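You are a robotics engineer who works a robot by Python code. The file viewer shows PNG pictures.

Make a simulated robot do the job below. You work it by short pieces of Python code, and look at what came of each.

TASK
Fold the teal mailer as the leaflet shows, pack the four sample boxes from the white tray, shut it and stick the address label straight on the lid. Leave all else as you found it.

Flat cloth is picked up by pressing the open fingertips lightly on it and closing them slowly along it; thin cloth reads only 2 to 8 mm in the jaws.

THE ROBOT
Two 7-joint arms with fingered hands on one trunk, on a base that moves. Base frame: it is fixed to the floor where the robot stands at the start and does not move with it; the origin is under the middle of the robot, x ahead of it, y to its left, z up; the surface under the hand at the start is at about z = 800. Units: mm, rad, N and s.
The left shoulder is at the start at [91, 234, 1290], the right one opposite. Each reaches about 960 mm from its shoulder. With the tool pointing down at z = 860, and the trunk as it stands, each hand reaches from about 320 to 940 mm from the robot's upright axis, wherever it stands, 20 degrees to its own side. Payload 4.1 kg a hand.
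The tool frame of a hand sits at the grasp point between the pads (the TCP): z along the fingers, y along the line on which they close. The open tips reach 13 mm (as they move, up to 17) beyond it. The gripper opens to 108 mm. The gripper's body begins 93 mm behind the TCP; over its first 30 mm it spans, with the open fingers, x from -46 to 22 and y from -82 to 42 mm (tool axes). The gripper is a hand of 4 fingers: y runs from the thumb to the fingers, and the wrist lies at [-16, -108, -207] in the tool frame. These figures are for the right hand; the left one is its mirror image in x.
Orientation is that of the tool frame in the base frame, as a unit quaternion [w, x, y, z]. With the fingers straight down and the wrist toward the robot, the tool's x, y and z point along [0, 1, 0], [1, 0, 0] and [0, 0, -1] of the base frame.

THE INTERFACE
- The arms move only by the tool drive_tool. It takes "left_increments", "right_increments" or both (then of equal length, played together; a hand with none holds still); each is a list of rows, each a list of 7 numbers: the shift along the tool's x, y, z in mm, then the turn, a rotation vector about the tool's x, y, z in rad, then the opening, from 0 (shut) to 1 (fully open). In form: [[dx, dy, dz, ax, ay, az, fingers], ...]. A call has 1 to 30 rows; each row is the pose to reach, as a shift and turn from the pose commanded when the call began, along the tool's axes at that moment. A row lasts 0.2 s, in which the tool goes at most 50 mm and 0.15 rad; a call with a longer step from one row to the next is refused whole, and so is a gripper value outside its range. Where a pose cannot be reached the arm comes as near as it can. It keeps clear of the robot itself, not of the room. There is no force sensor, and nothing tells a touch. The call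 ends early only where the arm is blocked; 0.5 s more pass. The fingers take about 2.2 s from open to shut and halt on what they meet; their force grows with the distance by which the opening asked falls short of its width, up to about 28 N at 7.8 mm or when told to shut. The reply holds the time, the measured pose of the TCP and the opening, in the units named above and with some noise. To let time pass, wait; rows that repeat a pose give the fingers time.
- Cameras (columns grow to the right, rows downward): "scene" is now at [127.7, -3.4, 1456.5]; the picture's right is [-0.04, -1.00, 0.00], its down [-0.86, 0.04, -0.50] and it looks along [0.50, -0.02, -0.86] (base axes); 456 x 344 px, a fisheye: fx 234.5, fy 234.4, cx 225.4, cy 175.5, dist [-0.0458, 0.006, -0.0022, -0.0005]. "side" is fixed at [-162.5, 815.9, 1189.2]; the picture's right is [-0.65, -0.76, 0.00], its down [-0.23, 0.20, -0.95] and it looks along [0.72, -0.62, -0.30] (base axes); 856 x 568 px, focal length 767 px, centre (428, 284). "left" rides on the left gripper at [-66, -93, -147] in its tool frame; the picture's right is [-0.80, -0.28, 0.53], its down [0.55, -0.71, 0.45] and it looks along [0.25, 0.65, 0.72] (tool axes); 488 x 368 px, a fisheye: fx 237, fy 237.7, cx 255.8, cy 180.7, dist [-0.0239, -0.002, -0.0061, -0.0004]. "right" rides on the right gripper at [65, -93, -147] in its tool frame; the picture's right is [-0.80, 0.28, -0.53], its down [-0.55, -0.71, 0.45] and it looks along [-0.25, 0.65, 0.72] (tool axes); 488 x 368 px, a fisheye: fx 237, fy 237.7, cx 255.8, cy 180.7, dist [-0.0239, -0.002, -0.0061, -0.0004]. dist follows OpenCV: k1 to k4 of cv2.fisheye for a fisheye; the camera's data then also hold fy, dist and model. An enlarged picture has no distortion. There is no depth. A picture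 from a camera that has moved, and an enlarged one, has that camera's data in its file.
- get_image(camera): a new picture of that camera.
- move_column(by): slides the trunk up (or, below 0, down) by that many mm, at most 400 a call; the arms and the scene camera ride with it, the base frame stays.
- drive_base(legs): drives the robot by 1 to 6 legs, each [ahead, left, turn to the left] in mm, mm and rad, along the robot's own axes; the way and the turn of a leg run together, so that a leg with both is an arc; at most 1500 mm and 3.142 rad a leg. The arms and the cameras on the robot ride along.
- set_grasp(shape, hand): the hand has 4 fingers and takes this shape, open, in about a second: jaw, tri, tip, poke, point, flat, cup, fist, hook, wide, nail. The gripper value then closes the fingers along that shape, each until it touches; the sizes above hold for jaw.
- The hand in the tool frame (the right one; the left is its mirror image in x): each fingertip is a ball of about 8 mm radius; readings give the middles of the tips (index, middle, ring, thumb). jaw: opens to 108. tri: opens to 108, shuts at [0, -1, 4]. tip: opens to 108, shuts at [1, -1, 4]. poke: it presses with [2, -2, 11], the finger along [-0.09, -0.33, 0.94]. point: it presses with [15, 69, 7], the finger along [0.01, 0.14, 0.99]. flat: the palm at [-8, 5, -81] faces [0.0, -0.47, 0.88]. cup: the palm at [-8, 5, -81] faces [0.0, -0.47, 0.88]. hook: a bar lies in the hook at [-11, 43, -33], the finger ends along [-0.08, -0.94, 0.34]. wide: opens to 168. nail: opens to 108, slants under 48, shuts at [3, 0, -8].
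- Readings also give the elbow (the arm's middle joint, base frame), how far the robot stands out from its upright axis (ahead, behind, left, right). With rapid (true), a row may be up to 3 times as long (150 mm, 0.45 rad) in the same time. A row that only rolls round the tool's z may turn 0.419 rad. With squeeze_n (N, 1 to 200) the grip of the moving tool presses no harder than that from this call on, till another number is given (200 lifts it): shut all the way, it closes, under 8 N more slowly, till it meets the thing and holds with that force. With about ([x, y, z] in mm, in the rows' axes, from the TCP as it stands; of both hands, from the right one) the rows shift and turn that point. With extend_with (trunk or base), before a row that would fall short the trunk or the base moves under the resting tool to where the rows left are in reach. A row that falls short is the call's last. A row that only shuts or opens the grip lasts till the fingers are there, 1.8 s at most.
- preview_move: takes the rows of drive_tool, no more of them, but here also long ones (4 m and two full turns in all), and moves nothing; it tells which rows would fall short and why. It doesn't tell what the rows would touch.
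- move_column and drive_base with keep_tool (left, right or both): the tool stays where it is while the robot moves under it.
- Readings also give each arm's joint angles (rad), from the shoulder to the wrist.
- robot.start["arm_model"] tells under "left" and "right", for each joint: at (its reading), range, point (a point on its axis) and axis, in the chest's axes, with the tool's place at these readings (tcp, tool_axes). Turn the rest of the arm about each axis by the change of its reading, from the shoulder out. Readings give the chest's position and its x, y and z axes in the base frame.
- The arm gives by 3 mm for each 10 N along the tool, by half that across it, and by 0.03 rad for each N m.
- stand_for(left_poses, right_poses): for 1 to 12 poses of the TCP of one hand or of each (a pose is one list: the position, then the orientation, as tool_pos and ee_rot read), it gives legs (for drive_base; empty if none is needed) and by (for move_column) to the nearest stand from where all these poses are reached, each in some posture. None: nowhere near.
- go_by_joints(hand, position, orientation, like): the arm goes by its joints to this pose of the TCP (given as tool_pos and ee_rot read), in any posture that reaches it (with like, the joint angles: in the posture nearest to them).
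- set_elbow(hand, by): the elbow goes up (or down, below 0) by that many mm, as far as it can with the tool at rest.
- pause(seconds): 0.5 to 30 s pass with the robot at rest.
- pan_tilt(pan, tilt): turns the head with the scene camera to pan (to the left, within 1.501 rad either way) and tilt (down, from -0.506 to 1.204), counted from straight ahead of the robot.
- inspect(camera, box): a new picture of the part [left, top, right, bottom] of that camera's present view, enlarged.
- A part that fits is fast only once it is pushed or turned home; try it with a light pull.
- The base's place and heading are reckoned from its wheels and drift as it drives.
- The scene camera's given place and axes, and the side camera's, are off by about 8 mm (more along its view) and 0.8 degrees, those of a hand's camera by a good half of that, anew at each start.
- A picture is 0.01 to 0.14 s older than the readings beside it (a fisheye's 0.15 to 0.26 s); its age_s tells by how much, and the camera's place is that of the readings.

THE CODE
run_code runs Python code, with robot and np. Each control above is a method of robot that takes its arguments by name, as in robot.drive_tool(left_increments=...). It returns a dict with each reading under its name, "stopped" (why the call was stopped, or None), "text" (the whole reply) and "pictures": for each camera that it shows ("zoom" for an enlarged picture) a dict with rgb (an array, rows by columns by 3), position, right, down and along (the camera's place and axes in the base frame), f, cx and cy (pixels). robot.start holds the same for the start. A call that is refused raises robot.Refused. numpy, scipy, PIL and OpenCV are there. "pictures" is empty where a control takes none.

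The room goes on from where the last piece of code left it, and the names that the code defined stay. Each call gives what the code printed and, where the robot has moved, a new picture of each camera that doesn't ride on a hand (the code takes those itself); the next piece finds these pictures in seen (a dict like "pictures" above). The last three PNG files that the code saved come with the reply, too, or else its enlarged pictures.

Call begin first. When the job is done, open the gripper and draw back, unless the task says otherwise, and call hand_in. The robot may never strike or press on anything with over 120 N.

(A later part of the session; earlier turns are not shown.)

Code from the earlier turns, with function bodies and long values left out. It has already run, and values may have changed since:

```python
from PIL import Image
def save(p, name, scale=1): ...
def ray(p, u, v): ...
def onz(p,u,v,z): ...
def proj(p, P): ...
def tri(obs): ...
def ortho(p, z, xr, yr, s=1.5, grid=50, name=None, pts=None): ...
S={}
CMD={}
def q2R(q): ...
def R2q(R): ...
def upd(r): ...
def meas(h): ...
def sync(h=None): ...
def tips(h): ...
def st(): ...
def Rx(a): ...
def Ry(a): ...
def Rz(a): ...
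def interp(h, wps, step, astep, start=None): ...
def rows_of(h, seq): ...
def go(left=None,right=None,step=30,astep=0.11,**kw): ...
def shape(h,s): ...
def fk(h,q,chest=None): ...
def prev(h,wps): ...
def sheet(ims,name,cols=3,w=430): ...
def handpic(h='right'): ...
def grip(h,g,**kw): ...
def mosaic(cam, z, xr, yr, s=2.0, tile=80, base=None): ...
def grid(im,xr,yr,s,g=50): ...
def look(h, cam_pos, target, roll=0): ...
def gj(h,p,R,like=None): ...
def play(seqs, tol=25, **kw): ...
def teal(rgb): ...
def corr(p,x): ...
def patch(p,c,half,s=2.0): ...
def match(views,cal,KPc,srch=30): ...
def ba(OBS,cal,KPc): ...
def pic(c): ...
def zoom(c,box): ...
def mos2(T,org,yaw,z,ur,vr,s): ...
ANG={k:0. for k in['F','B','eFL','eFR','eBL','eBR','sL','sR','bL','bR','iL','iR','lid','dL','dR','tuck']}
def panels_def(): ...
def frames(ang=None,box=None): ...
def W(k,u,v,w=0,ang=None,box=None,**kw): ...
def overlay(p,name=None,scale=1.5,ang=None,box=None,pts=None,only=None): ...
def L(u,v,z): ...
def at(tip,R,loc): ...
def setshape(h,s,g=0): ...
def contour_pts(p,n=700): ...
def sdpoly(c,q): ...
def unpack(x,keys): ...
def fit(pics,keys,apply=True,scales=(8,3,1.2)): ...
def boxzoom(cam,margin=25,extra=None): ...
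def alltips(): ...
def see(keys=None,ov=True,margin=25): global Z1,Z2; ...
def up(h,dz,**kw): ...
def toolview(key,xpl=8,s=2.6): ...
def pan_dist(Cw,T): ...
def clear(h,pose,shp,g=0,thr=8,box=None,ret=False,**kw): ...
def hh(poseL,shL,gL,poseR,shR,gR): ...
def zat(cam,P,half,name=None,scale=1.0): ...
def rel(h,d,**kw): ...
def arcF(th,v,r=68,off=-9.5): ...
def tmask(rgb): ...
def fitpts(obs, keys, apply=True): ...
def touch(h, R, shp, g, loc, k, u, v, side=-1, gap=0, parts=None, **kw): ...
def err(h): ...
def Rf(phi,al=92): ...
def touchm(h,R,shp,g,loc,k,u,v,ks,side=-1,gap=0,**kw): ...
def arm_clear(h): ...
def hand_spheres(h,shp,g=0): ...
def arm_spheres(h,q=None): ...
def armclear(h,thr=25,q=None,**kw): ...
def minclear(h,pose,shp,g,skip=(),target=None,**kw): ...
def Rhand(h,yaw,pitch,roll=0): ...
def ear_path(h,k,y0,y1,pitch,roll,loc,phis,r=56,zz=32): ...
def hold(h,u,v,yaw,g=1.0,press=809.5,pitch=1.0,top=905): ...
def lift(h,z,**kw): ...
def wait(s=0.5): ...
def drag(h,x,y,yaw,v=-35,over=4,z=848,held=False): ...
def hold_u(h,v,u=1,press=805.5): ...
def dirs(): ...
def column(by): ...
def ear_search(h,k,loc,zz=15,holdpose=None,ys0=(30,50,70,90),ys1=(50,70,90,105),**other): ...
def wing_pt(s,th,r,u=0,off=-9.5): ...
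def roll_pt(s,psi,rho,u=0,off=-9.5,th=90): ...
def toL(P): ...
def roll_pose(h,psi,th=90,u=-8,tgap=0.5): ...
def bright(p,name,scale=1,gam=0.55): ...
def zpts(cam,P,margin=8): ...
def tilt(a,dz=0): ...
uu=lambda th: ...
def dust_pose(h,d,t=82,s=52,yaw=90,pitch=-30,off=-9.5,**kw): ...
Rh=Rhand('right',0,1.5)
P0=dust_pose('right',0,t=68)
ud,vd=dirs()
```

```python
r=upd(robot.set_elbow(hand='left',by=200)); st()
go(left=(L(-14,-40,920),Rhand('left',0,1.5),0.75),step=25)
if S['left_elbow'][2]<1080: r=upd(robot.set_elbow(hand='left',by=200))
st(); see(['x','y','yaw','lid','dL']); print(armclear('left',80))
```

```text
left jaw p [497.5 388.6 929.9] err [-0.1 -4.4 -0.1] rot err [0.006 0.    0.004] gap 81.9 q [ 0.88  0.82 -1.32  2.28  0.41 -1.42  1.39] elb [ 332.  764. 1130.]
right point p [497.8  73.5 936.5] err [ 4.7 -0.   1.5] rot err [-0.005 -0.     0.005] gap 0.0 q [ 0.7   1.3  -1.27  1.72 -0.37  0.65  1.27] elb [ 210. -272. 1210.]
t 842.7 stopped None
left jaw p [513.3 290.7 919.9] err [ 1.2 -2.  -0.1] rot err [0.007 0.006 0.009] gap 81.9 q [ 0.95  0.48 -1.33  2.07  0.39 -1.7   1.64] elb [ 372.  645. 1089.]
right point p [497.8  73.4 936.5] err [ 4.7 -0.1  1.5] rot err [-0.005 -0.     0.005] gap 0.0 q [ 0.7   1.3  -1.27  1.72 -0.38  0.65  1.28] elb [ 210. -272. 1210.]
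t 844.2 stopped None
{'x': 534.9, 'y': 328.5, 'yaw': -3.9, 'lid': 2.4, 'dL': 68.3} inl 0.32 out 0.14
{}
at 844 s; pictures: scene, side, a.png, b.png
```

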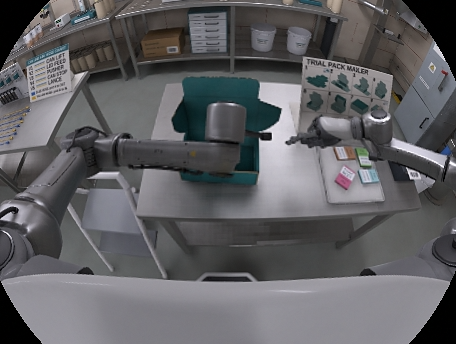

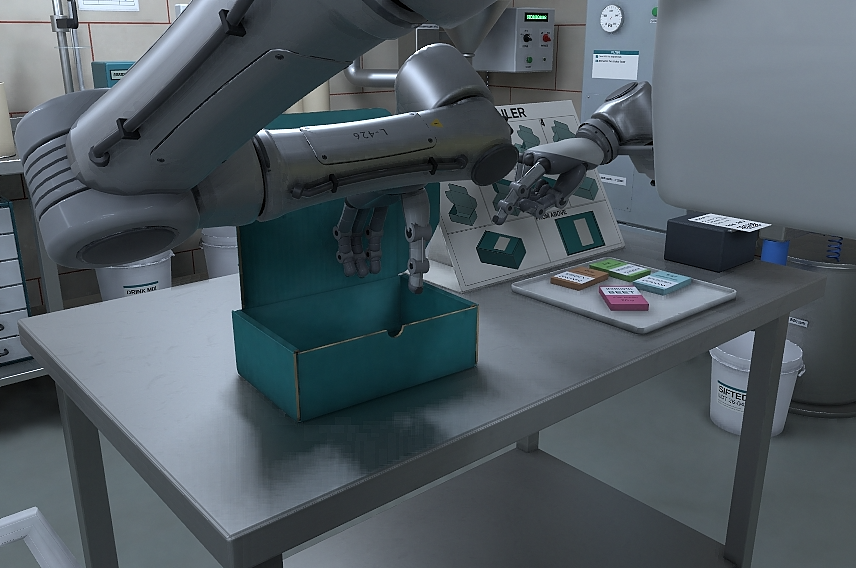

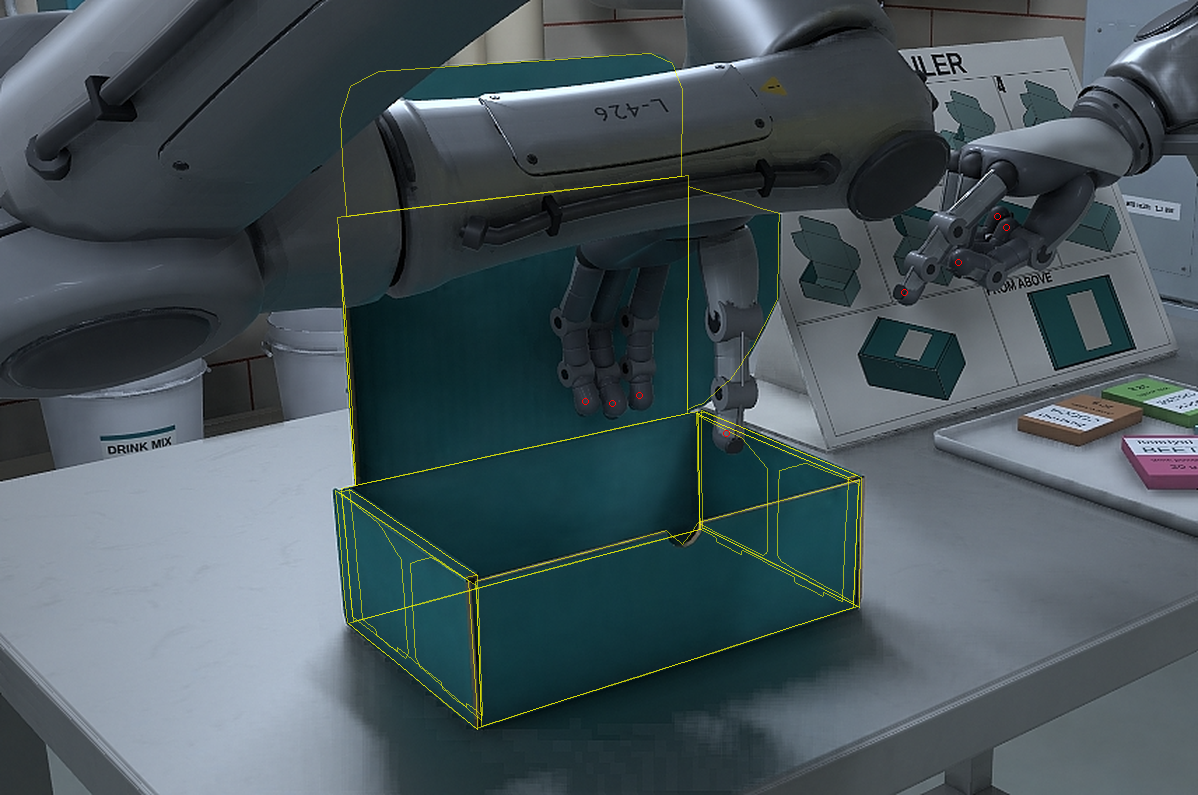

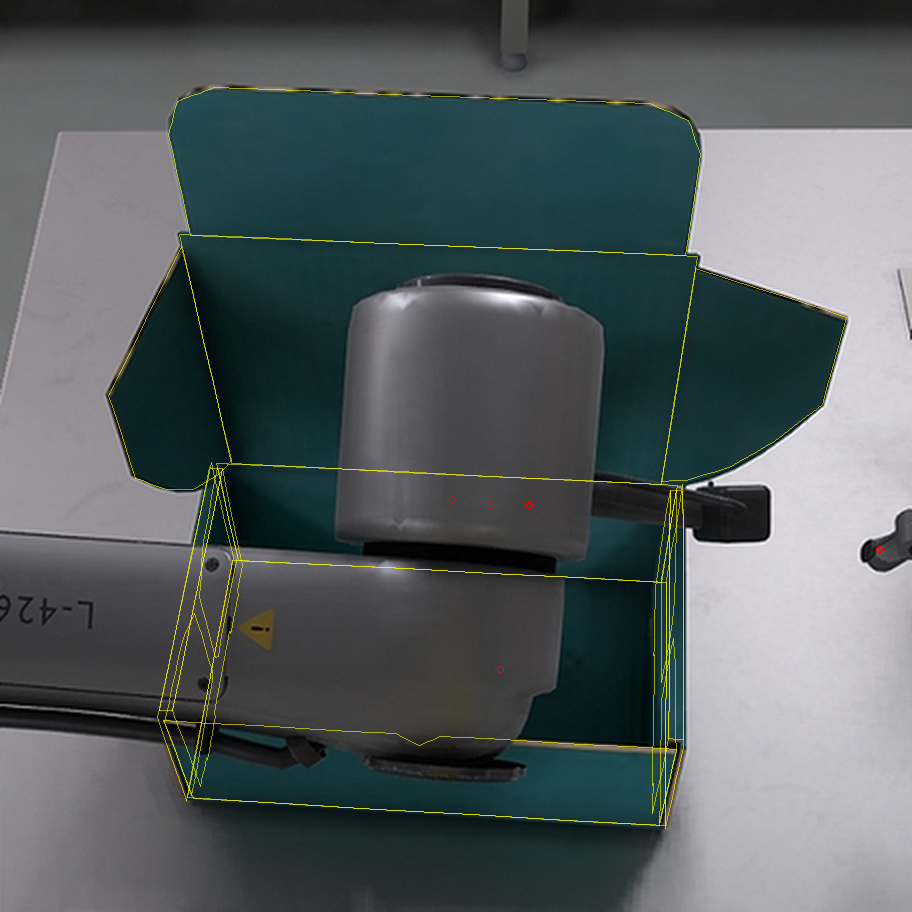

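```python
def chk(h,wps,shp,g=None,skip=(),target=None,**kw):
    if isinstance(wps,tuple): wps=[wps]
    seq=interp(h,wps,8,0.05); out=[minclear(h,(p,R),shp,(gg if g is None else g),skip,target,**kw) for p,R,gg in seq]
    i=int(np.argmin([o[0] for o in out])); return out[i],i,len(seq)
hold_u('left',-40,u=0,press=806.5)
see(['x','y','yaw'])
P0=dust_pose('right',0,t=68); ud,vd=dirs()
w=[(P0[0]-vd*60+ud*12,P0[1]),(P0[0]+ud*12,P0[1])]
print(chk('right',w,'point'))
go(right=w[0],step=15); print(armclear('right',120)); st()
go(right=w[1],step=15)
go(right=[dust_pose('right',d,t=68,lid=l) for d,l in ((0,2.4),(10,3),(20,4),(30,5),(40,6),(50,6))],step=6); wait()
ANG.update(dR=44)
see(['x','y','yaw','lid','dR'])
```

```text
hold err [ 1.6 -3.1  8.4] [811.2 812.8 814.6 812.3] {}
{'x': 539.4, 'y': 327.5, 'yaw': -3.1} inl 0.36 out 0.12
((13.0, 'dR', 'itip'), 24, 27)
{'leaflet': (89, 0)}
left jaw p [533.8 285.9 815. ] err [ 1.6 -2.7  8.5] rot err [ 0.007 -0.035  0.008] gap 104.3 q [ 0.86  0.44 -1.46  1.8   0.21 -1.42  1.62] elb [ 348.  639. 1055.]
right point p [639.2  41.5 915.7] err [ 4.2 -0.3  1.1] rot err [-0.002 -0.008  0.001] gap 0.0 q [ 0.92  0.91 -1.35  0.85 -0.26  1.25  1.11] elb [ 327. -172. 1154.]
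t 851.5 stopped None
{'x': 539.3, 'y': 327.4, 'yaw': -3.1, 'lid': 12.3, 'dR': 41.9} inl 0.34 out 0.13
at 856 s; pictures: scene, side, a.png, b.png
```

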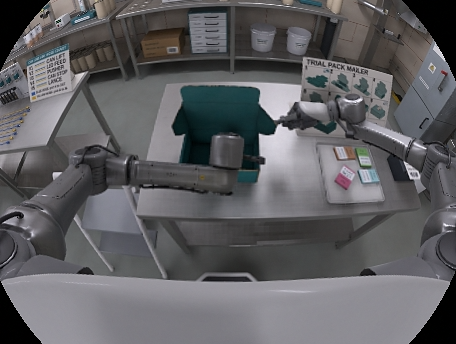

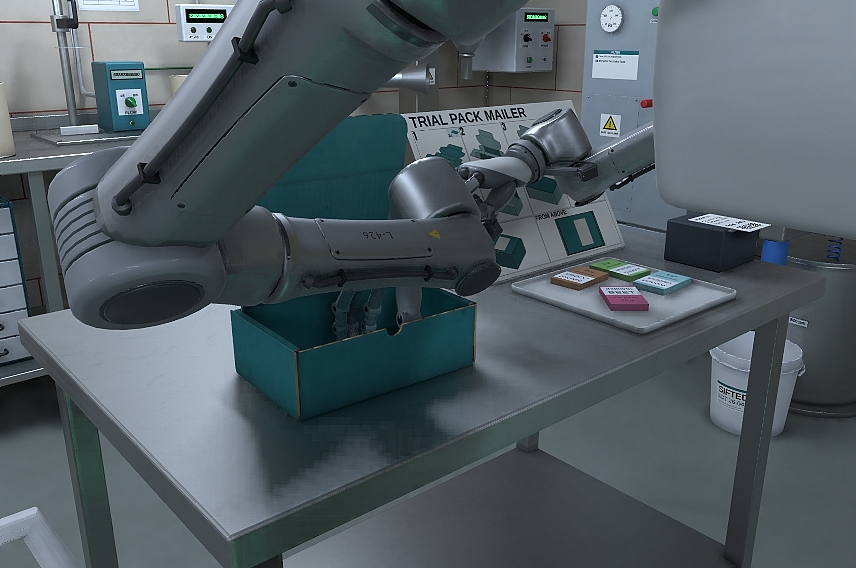

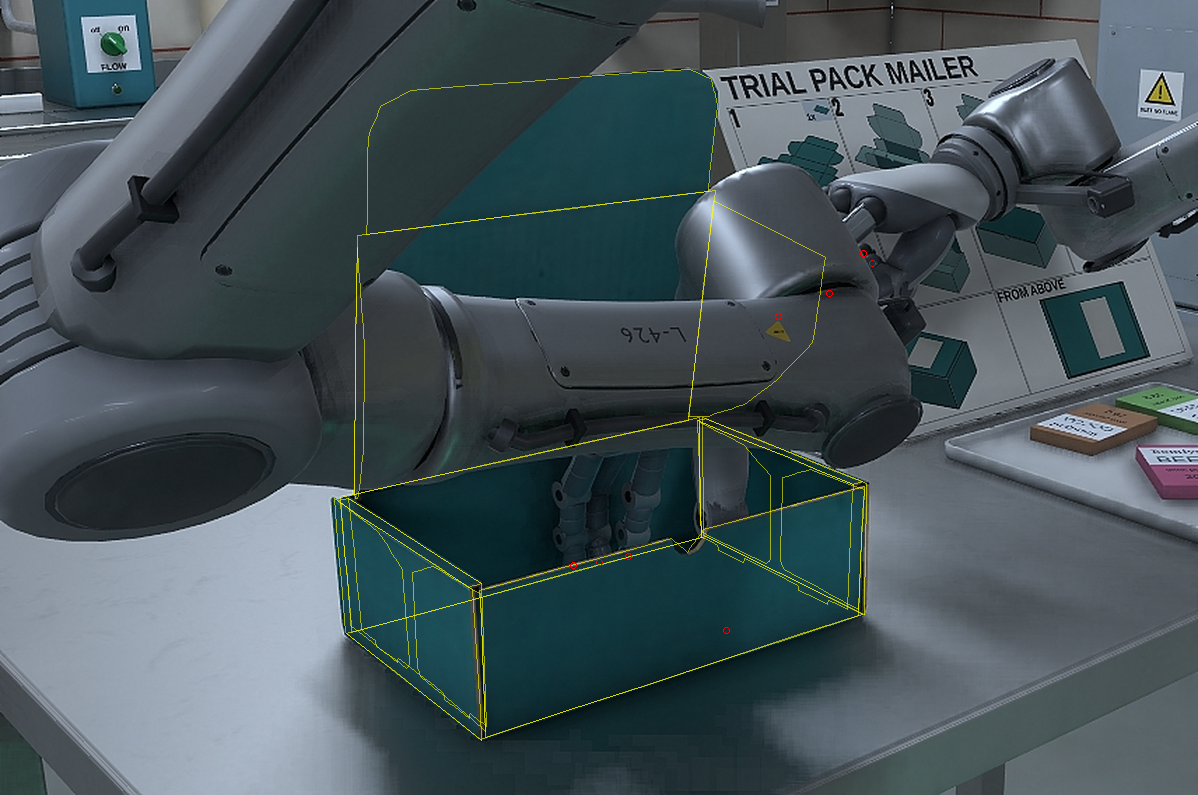

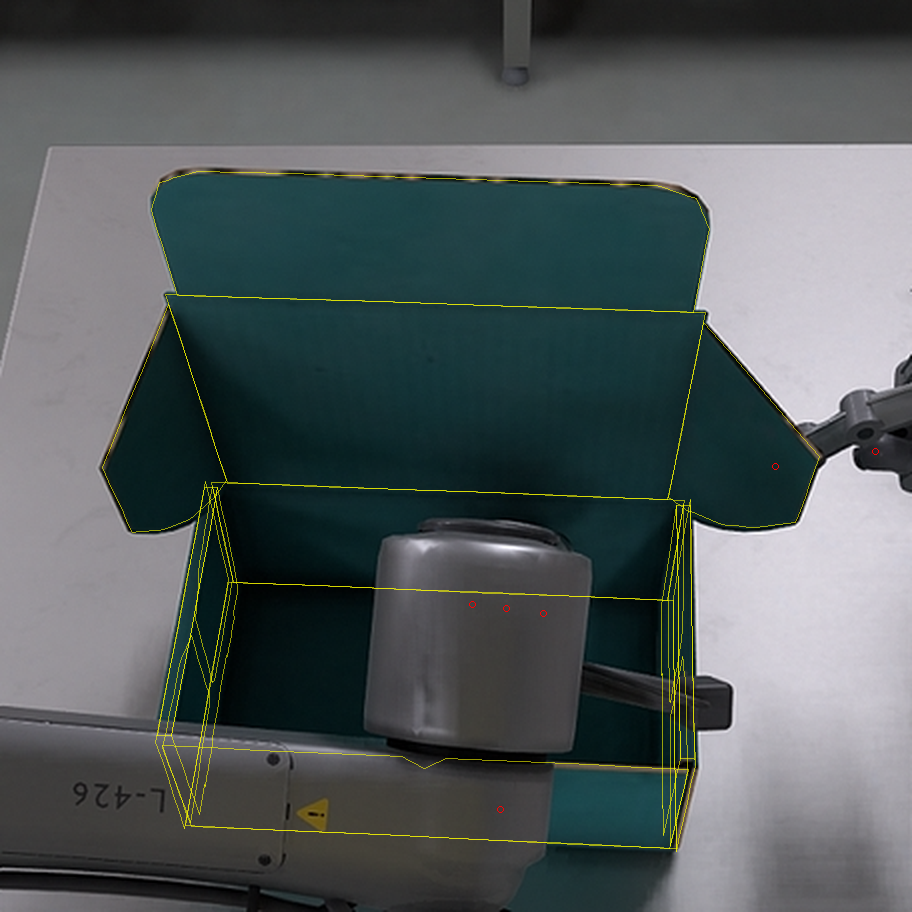

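```python
ANG.update(lid=2.4)
go(right=[dust_pose('right',d,t=68,lid=l) for d,l in ((60,6),(70,5),(80,4),(90,3),(100,2))],step=6); wait()
c=boxzoom('scene'); save(c,'c.png',1.3)
go(right=[dust_pose('right',d,t=68,lid=2) for d in (85,70,55,45)],step=10)
go(right=(CMD['right'][0]-vd*40-ud*60,CMD['right'][1]),step=20)
ANG.update(dR=68)
see(['x','y','yaw','lid','dL','dR'])
```

```text
{'x': 540.0, 'y': 327.0, 'yaw': -3.1, 'lid': 3.8, 'dL': 68.3, 'dR': 68.0} inl 0.34 out 0.13
at 862 s; pictures: scene, side, c.png, a.png, b.png
```

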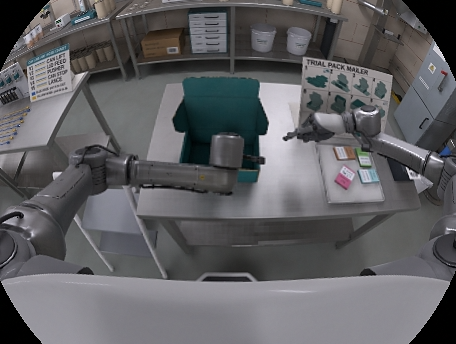

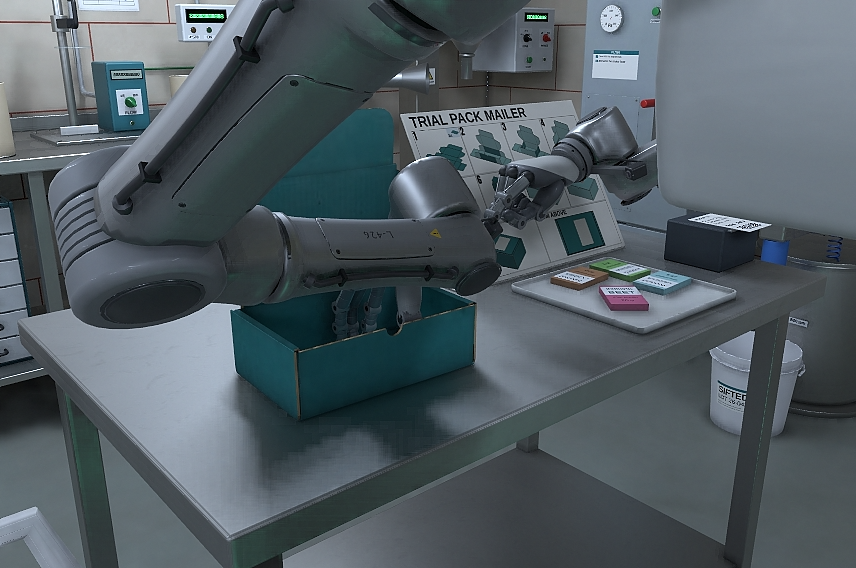

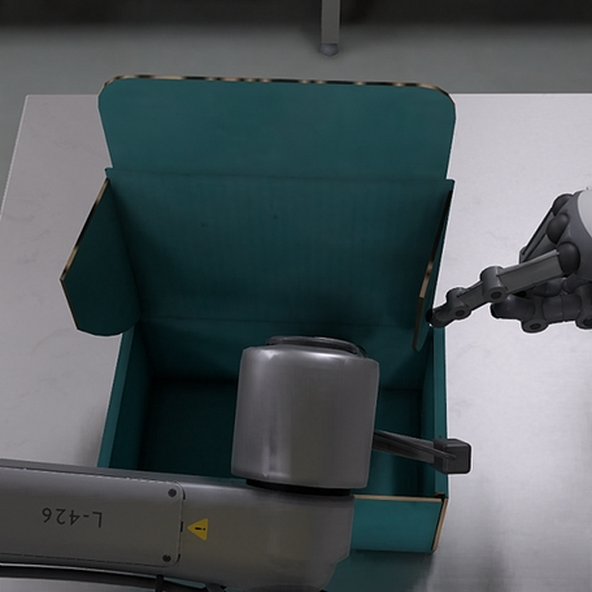

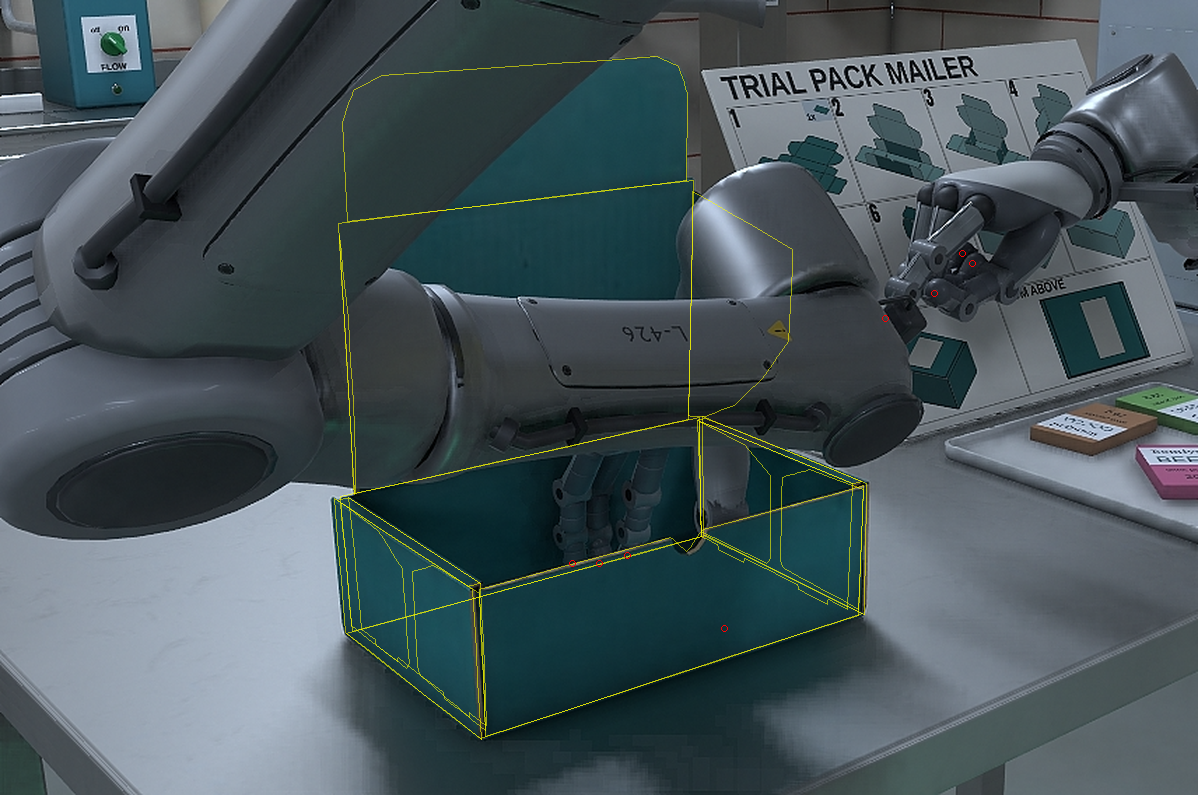

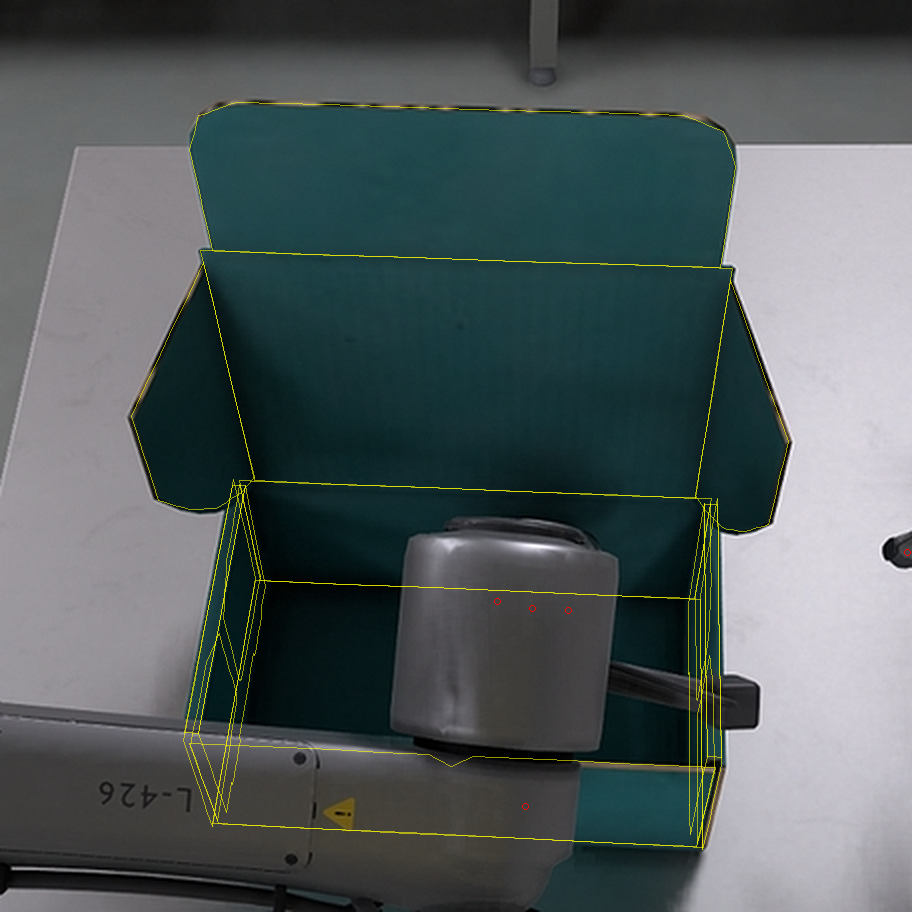

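```python
Rh=Rhand('left',0,1.5)
up('left',17,step=5); grip('left',0.7)
w=[(L(-14,-40,850),Rh),(L(-18,-40,920),Rh,0.7),(L(-70,60,935),Rhand('left',40,0),0.4),(L(-70,147,935),Rhand('left',90,0),0.4)]
print(chk('left',w,'jaw'))
go(left=w,step=20); wait()
see(['x','y','yaw','lid','dL','dR']); st()
tl=np.array(S['left_fingertips']); locl=(0,(tl[0][1]+tl[1][1])/2,4)
PH=lambda z: at(L(-48,118,z),Rhand('left',90,0),locl)
print(chk('left',[PH(925),PH(893)],'jaw'),clear('left',PH(890),'jaw',0.4,thr=15))
def tuck_pose(lid,psi,pitch,r=57,v=0):
    return at(W('tuck',304.5+r,v,0,lid=lid,tuck=psi),Rhand('right',0,pitch),(0,0,4))
TP=[(4,0,-15),(14,4,-22),(13,12,-26),(12,20,-30),(10,30,-35),(8,40,-40),(7,55,-48),(5,70,-56),(4,85,-64),(4,98,-72)]
for l,p_,pi in TP:
    P=tuck_pose(l,p_,pi); print(l,p_,P[0].round(0),clear('right',P,'jaw',0.03,thr=3,lid=l,tuck=p_),hh(PH(890),'jaw',0.4,P,'jaw',0.03))
P0=tuck_pose(*TP[0])
r=prev('right',[(P0[0]+[-60,-150,50],Rhand('right',30,-20)),(P0[0]+[-10,0,50],P0[1])]+[tuck_pose(*t) for t in TP])
```

```text
((6.9, 'F', 't2'), 4, 46)
{'x': 539.9, 'y': 327.0, 'yaw': -3.4, 'lid': 3.8, 'dL': 68.9, 'dR': 68.2} inl 0.39 out 0.15
left jaw p [479.  475.1 936.3] err [ 0.9 -2.5  1.3] rot err [0.004 0.006 0.001] gap 42.9 q [ 1.33  1.18 -1.66  2.14  1.8  -0.57 -0.65] elb [ 322.  828. 1312.]
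right point p [530.4  76.  913.4] err [ 4.5 -0.3 -0. ] rot err [-0.004 -0.001 -0.003] gap 103.9 q [ 0.72  1.14 -1.25  1.43 -0.34  0.92  1.16] elb [ 247. -243. 1167.]
t 870.3 stopped None
((4.2, 'bL', 'itip'), 6, 7) {'eFL': {'rtip': 11, 'i2': 8, 'itip': 4, 'mtip': 5, 'm2': 8, 'r2': 14}, 'sL': {'rtip': 5, 'i2': 5, 'itip': 1, 'mtip': 1, 'm2': 5, 'r2': 8}, 'bL': {'rtip': 4, 'i2': 5, 'itip': 1, 'mtip': 1, 'm2': 4, 'r2': 7}, 'iL': {'rtip': 5, 'i2': 5, 'itip': 2, 'mtip': 2, 'm2': 4, 'r2': 8}, 'dL': {'palm': 9}}
4 0 [ 603.  323. 1089.] {'tuck': {'rtip': -2, 'i2': 2, 'itip': 0, 'mtip': 0, 'm2': 3, 'ttip': 0, 'r2': 1}} (144, 'wrist', 'cam')
14 4 [ 563.  326. 1083.] {'tuck': {'rtip': -1, 'i2': 3, 'itip': 0, 'mtip': 0, 'ttip': 0, 'r2': 2}} (135, 'palm', 'ttip')
13 12 [ 559.  326. 1081.] {'tuck': {'rtip': -1, 'i2': 3, 'itip': 0, 'mtip': 0, 'ttip': 0, 'r2': 2}} (133, 'palm', 'ttip')
12 20 [ 555.  326. 1078.] {'tuck': {'rtip': -1, 'i2': 3, 'itip': 0, 'mtip': 0, 'ttip': 0, 't2': 3, 'r2': 3}} (130, 'palm', 'ttip')
10 30 [ 553.  326. 1074.] {'tuck': {'rtip': -1, 'i2': 3, 'itip': 0, 'mtip': 0, 'ttip': 0, 't2': 3, 'r2': 3}} (128, 'palm', 't2')
8 40 [ 553.  326. 1069.] {'tuck': {'rtip': 0, 'itip': 0, 'mtip': 0, 'ttip': 0, 't2': 2}} (125, 'palm', 't2')
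7 55 [ 547.  327. 1058.] {'tuck': {'rtip': 0, 'itip': 0, 'mtip': 0, 'ttip': 0, 't2': 1}} (116, 'm0', 't1')
5 70 [ 547.  327. 1046.] {'tuck': {'rtip': 0, 'itip': 0, 'mtip': 0, 'ttip': -1, 't2': 0}} (107, 'm0', 't1')
4 85 [ 547.  327. 1032.] {'tuck': {'rtip': 0, 'i2': 3, 'itip': -1, 'mtip': -1, 'ttip': -1, 't2': -1}} (98, 'i0', 'cam')
4 98 [ 548.  327. 1018.] {'tuck': {'rtip': 0, 'i2': 3, 'itip': -1, 'mtip': -1, 'ttip': -2, 't2': -2}} (89, 'i0', 'cam')
every row is in reach
right fingertips at the last pose, as now bent (base frame): [[572.0, 341.0, 1082.0], [489.0, 320.0, 1029.0], [482.0, 304.0, 1028.0], [534.0, 339.0, 1060.0]]
at 870 s; pictures: scene, side, a.png, b.png
```

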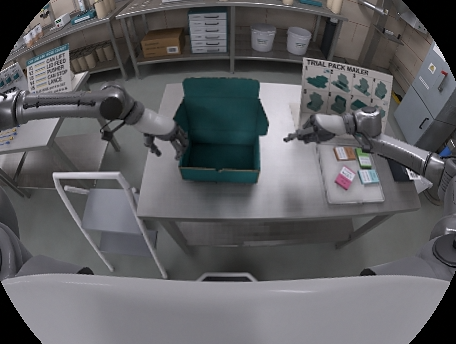

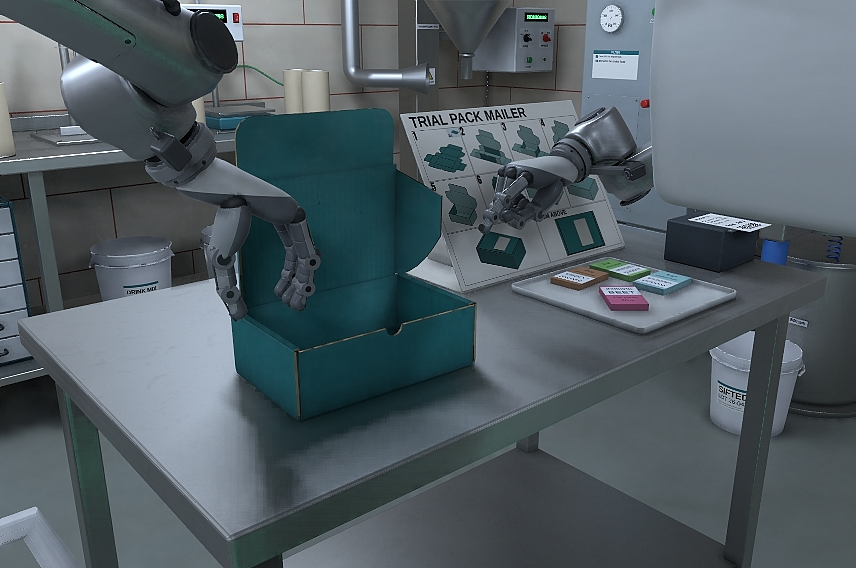

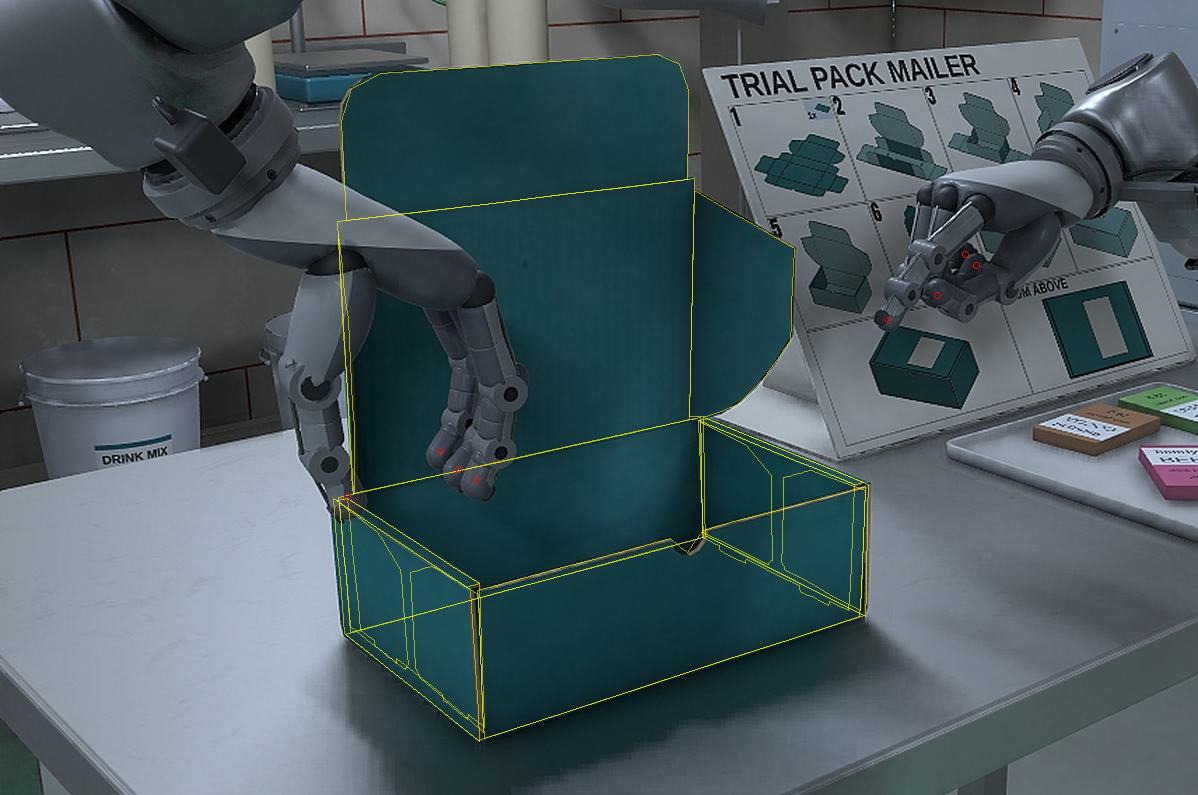

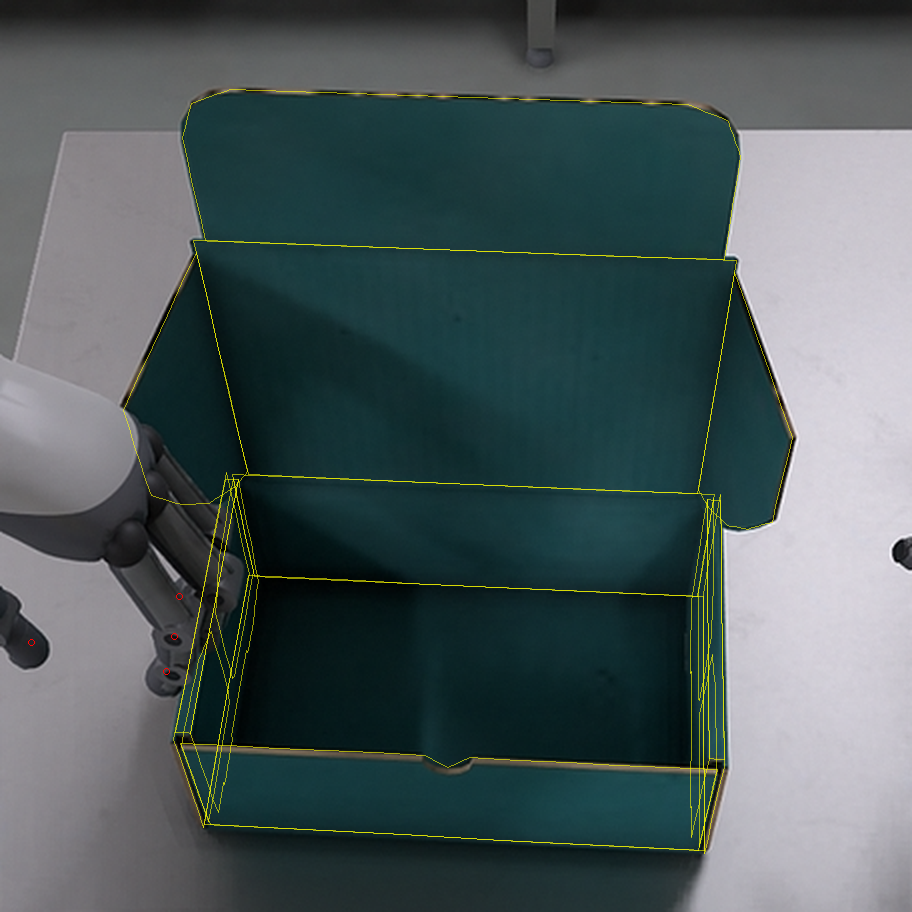

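```python
PH=lambda z: at(L(-54,118.5,z),Rhand('left',76,0),locl)
print(clear('left',PH(890),'jaw',0.4,thr=15,lid=14))
go(left=[PH(925),PH(895)],step=15); go(left=PH(882),step=3); print(err('left'),[toL(t).round(1) for t in tips('left')])
go(right=(L(-40,-230,1000),Rhand('right',60,-25)),step=25)
tr=setshape('right','tri',0.4); print(tr)
P0=tuck_pose(*TP[0]); ud,vd=dirs()
w=[(L(-20,-170,1130),Rhand('right',30,-25)),(P0[0]+[-12,0,45],P0[1])]
print(chk('right',w,'jaw'))
go(right=w,step=25); st()
see(['x','y','yaw','lid'])
```

```text
{'F': {'i2': 13, 'itip': 10}, 'eFL': {'rtip': 10, 'i2': 8, 'itip': 4, 'mtip': 5, 'm2': 8, 'r2': 12}, 'sL': {'rtip': 5, 'i2': 6, 'itip': 2, 'mtip': 1, 'm2': 5, 'r2': 8}, 'bL': {'rtip': 5, 'i2': 5, 'itip': 1, 'mtip': 1, 'm2': 4, 'r2': 8}, 'iL': {'rtip': 8, 'i2': 5, 'itip': 1, 'mtip': 4, 'm2': 5, 'r2': 10}, 'dL': {'r0': 3, 'palm': 1}}
[-0.4 -2.6  5.7] [array([-63.1, 115. , 887.5]), array([-45.4, 121. , 888.6]), array([-27.7, 122.4, 892.1]), array([-66.1, 173.1, 888.5])]
[[  9.1  29.5   4.2]
 [ -9.7  28.7   3.3]
 [-27.4  -8.  -59.1]
 [ -1.8 -30.5   3.1]]
((27.5, 'tuck', 'mtip'), 35, 42)
left jaw p [486.7 475.3 893.3] err [-0.8 -2.5  7.3] rot err [-0.007 -0.009  0.001] gap 41.5 q [ 1.21  1.15 -1.74  2.12  1.29 -0.39 -0.14] elb [ 317.  830. 1279.]
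right tri p [ 592.2  324.7 1133.9] err [ 1.3  1.4 -0.4] rot err [-0.006 -0.     0.004] gap 44.3 q [ 1.64  0.66 -1.59  2.15  0.7  -1.58  1.99] elb [ 431.  -21. 1364.]
t 881.9 stopped None
{'x': 539.9, 'y': 326.6, 'yaw': -3.4, 'lid': 3.8} inl 0.37 out 0.11
at 882 s; pictures: scene, side, a.png, b.png
```

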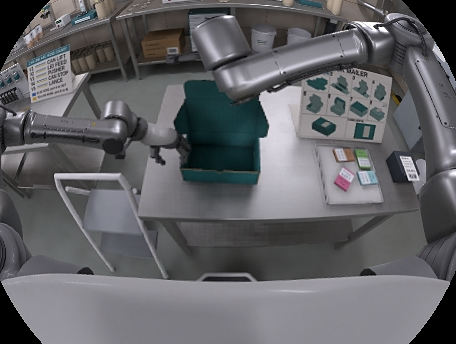

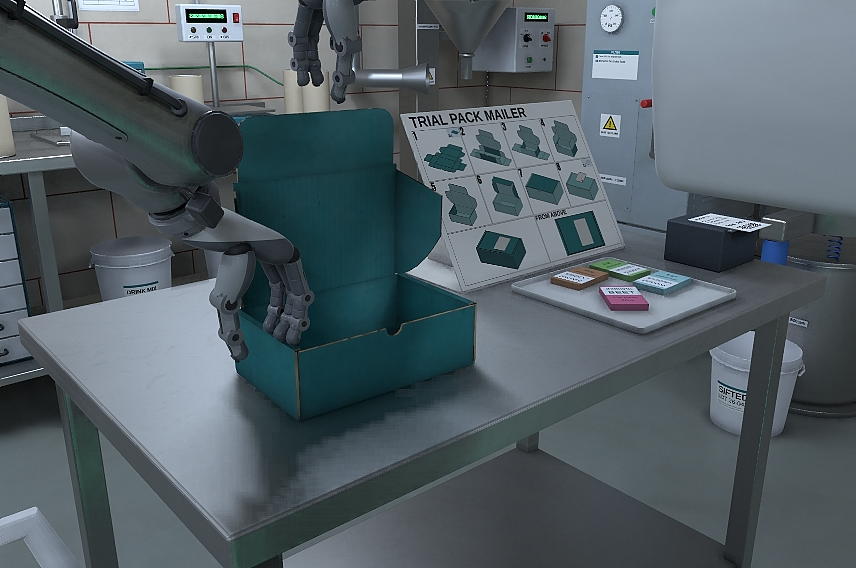

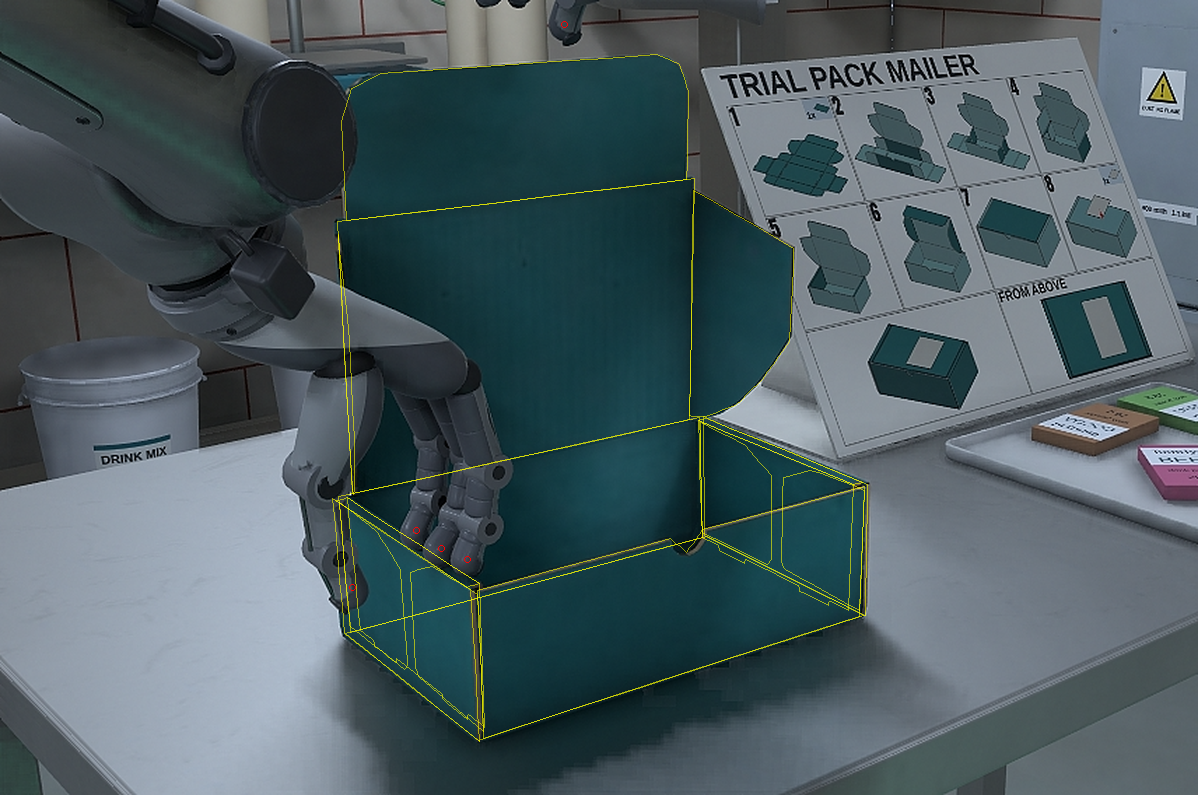

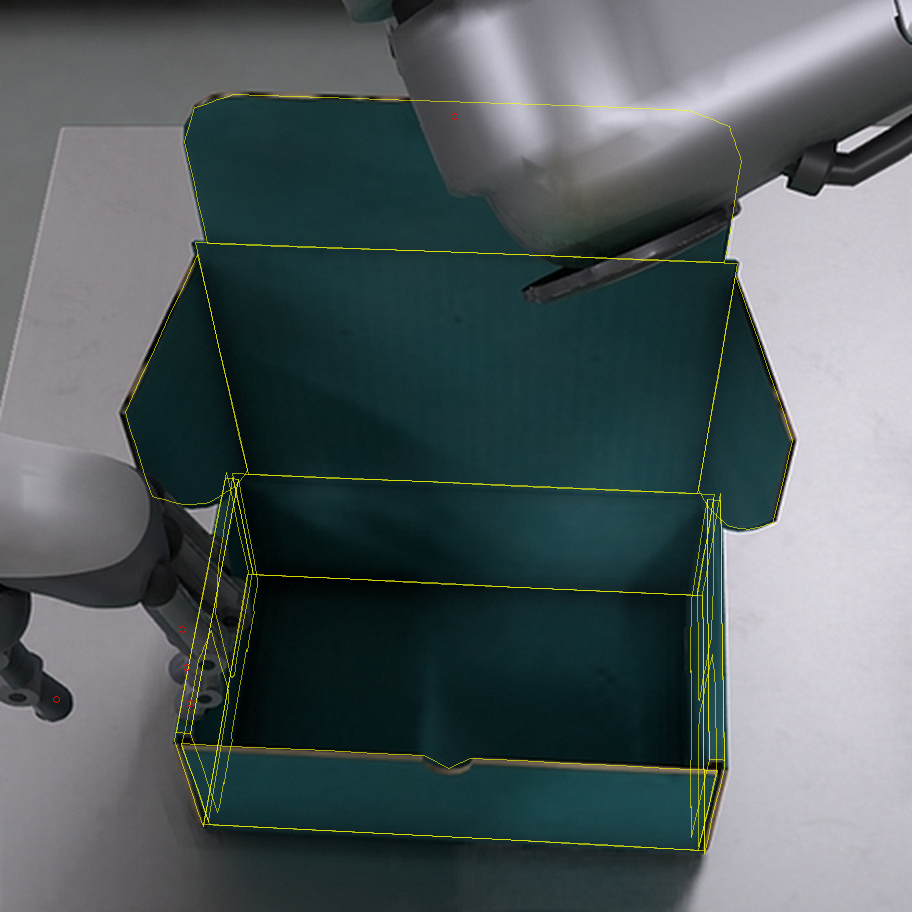

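```python
Zl=zpts('scene',np.array([[668,-190,815],[668,-345,815],[712,-190,893],[712,-345,893.]]),2)
Zt=zpts('scene',np.array([[430,-50,800],[640,-50,800],[430,-260,800],[640,-260,800.]]),2)
Zs=zpts('side',np.array([[430,-60,800],[640,-60,800],[430,-260,800],[640,-260,830.]]),2)
Zp=zpts('scene',np.array([[390,-270,870],[580,-270,870],[390,-410,870],[580,-410,870.]]),2)
Zq=zpts('side',np.array([[390,-270,870],[580,-270,800],[390,-410,870],[580,-410,890.]]),2)
go(right=P0,step=12); grip('right',0); wait(); st()
TP=[(4,0,-15),(12,4,-22),(12,12,-26),(11,20,-30),(9,30,-35),(8,40,-40),(7,55,-48),(5,70,-56),(4,85,-64),(4,98,-72)]
go(right=[tuck_pose(*t) for t in TP[1:6]],step=5); wait()
ANG.update(lid=8,tuck=40)
see(['x','y','yaw','lid','tuck']); st()
```

```text
left jaw p [487.5 476.6 892.6] err [ 0.  -1.2  6.6] rot err [-0.007 -0.007  0.005] gap 43.2 q [ 1.21  1.15 -1.74  2.12  1.29 -0.39 -0.14] elb [ 317.  830. 1279.]
right tri p [ 604.7  323.5 1089.7] err [1.8 0.2 0.4] rot err [-0.007  0.004  0.001] gap 0.0 q [ 1.58  0.63 -1.65  2.09  0.61 -1.54  2.01] elb [ 436.  -16. 1335.]
t 886.8 stopped None
{'x': 538.8, 'y': 325.4, 'yaw': -3.3, 'lid': 14.4, 'tuck': 15.9} inl 0.31 out 0.15
left jaw p [488.2 474.2 894.1] err [ 0.7 -3.6  8.1] rot err [-0.005 -0.012  0.003] gap 43.0 q [ 1.19  1.14 -1.74  2.1   1.28 -0.39 -0.14] elb [ 319.  829. 1282.]
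right tri p [ 551.9  324.9 1077.1] err [-0.7 -0.9  8.1] rot err [-0.004 -0.01   0.003] gap 0.0 q [ 1.52  0.48 -1.94  2.19  0.09 -1.95  2.27] elb [ 441.   28. 1290.]
t 890.4 stopped None
at 890 s; pictures: scene, side, a.png, b.png
```

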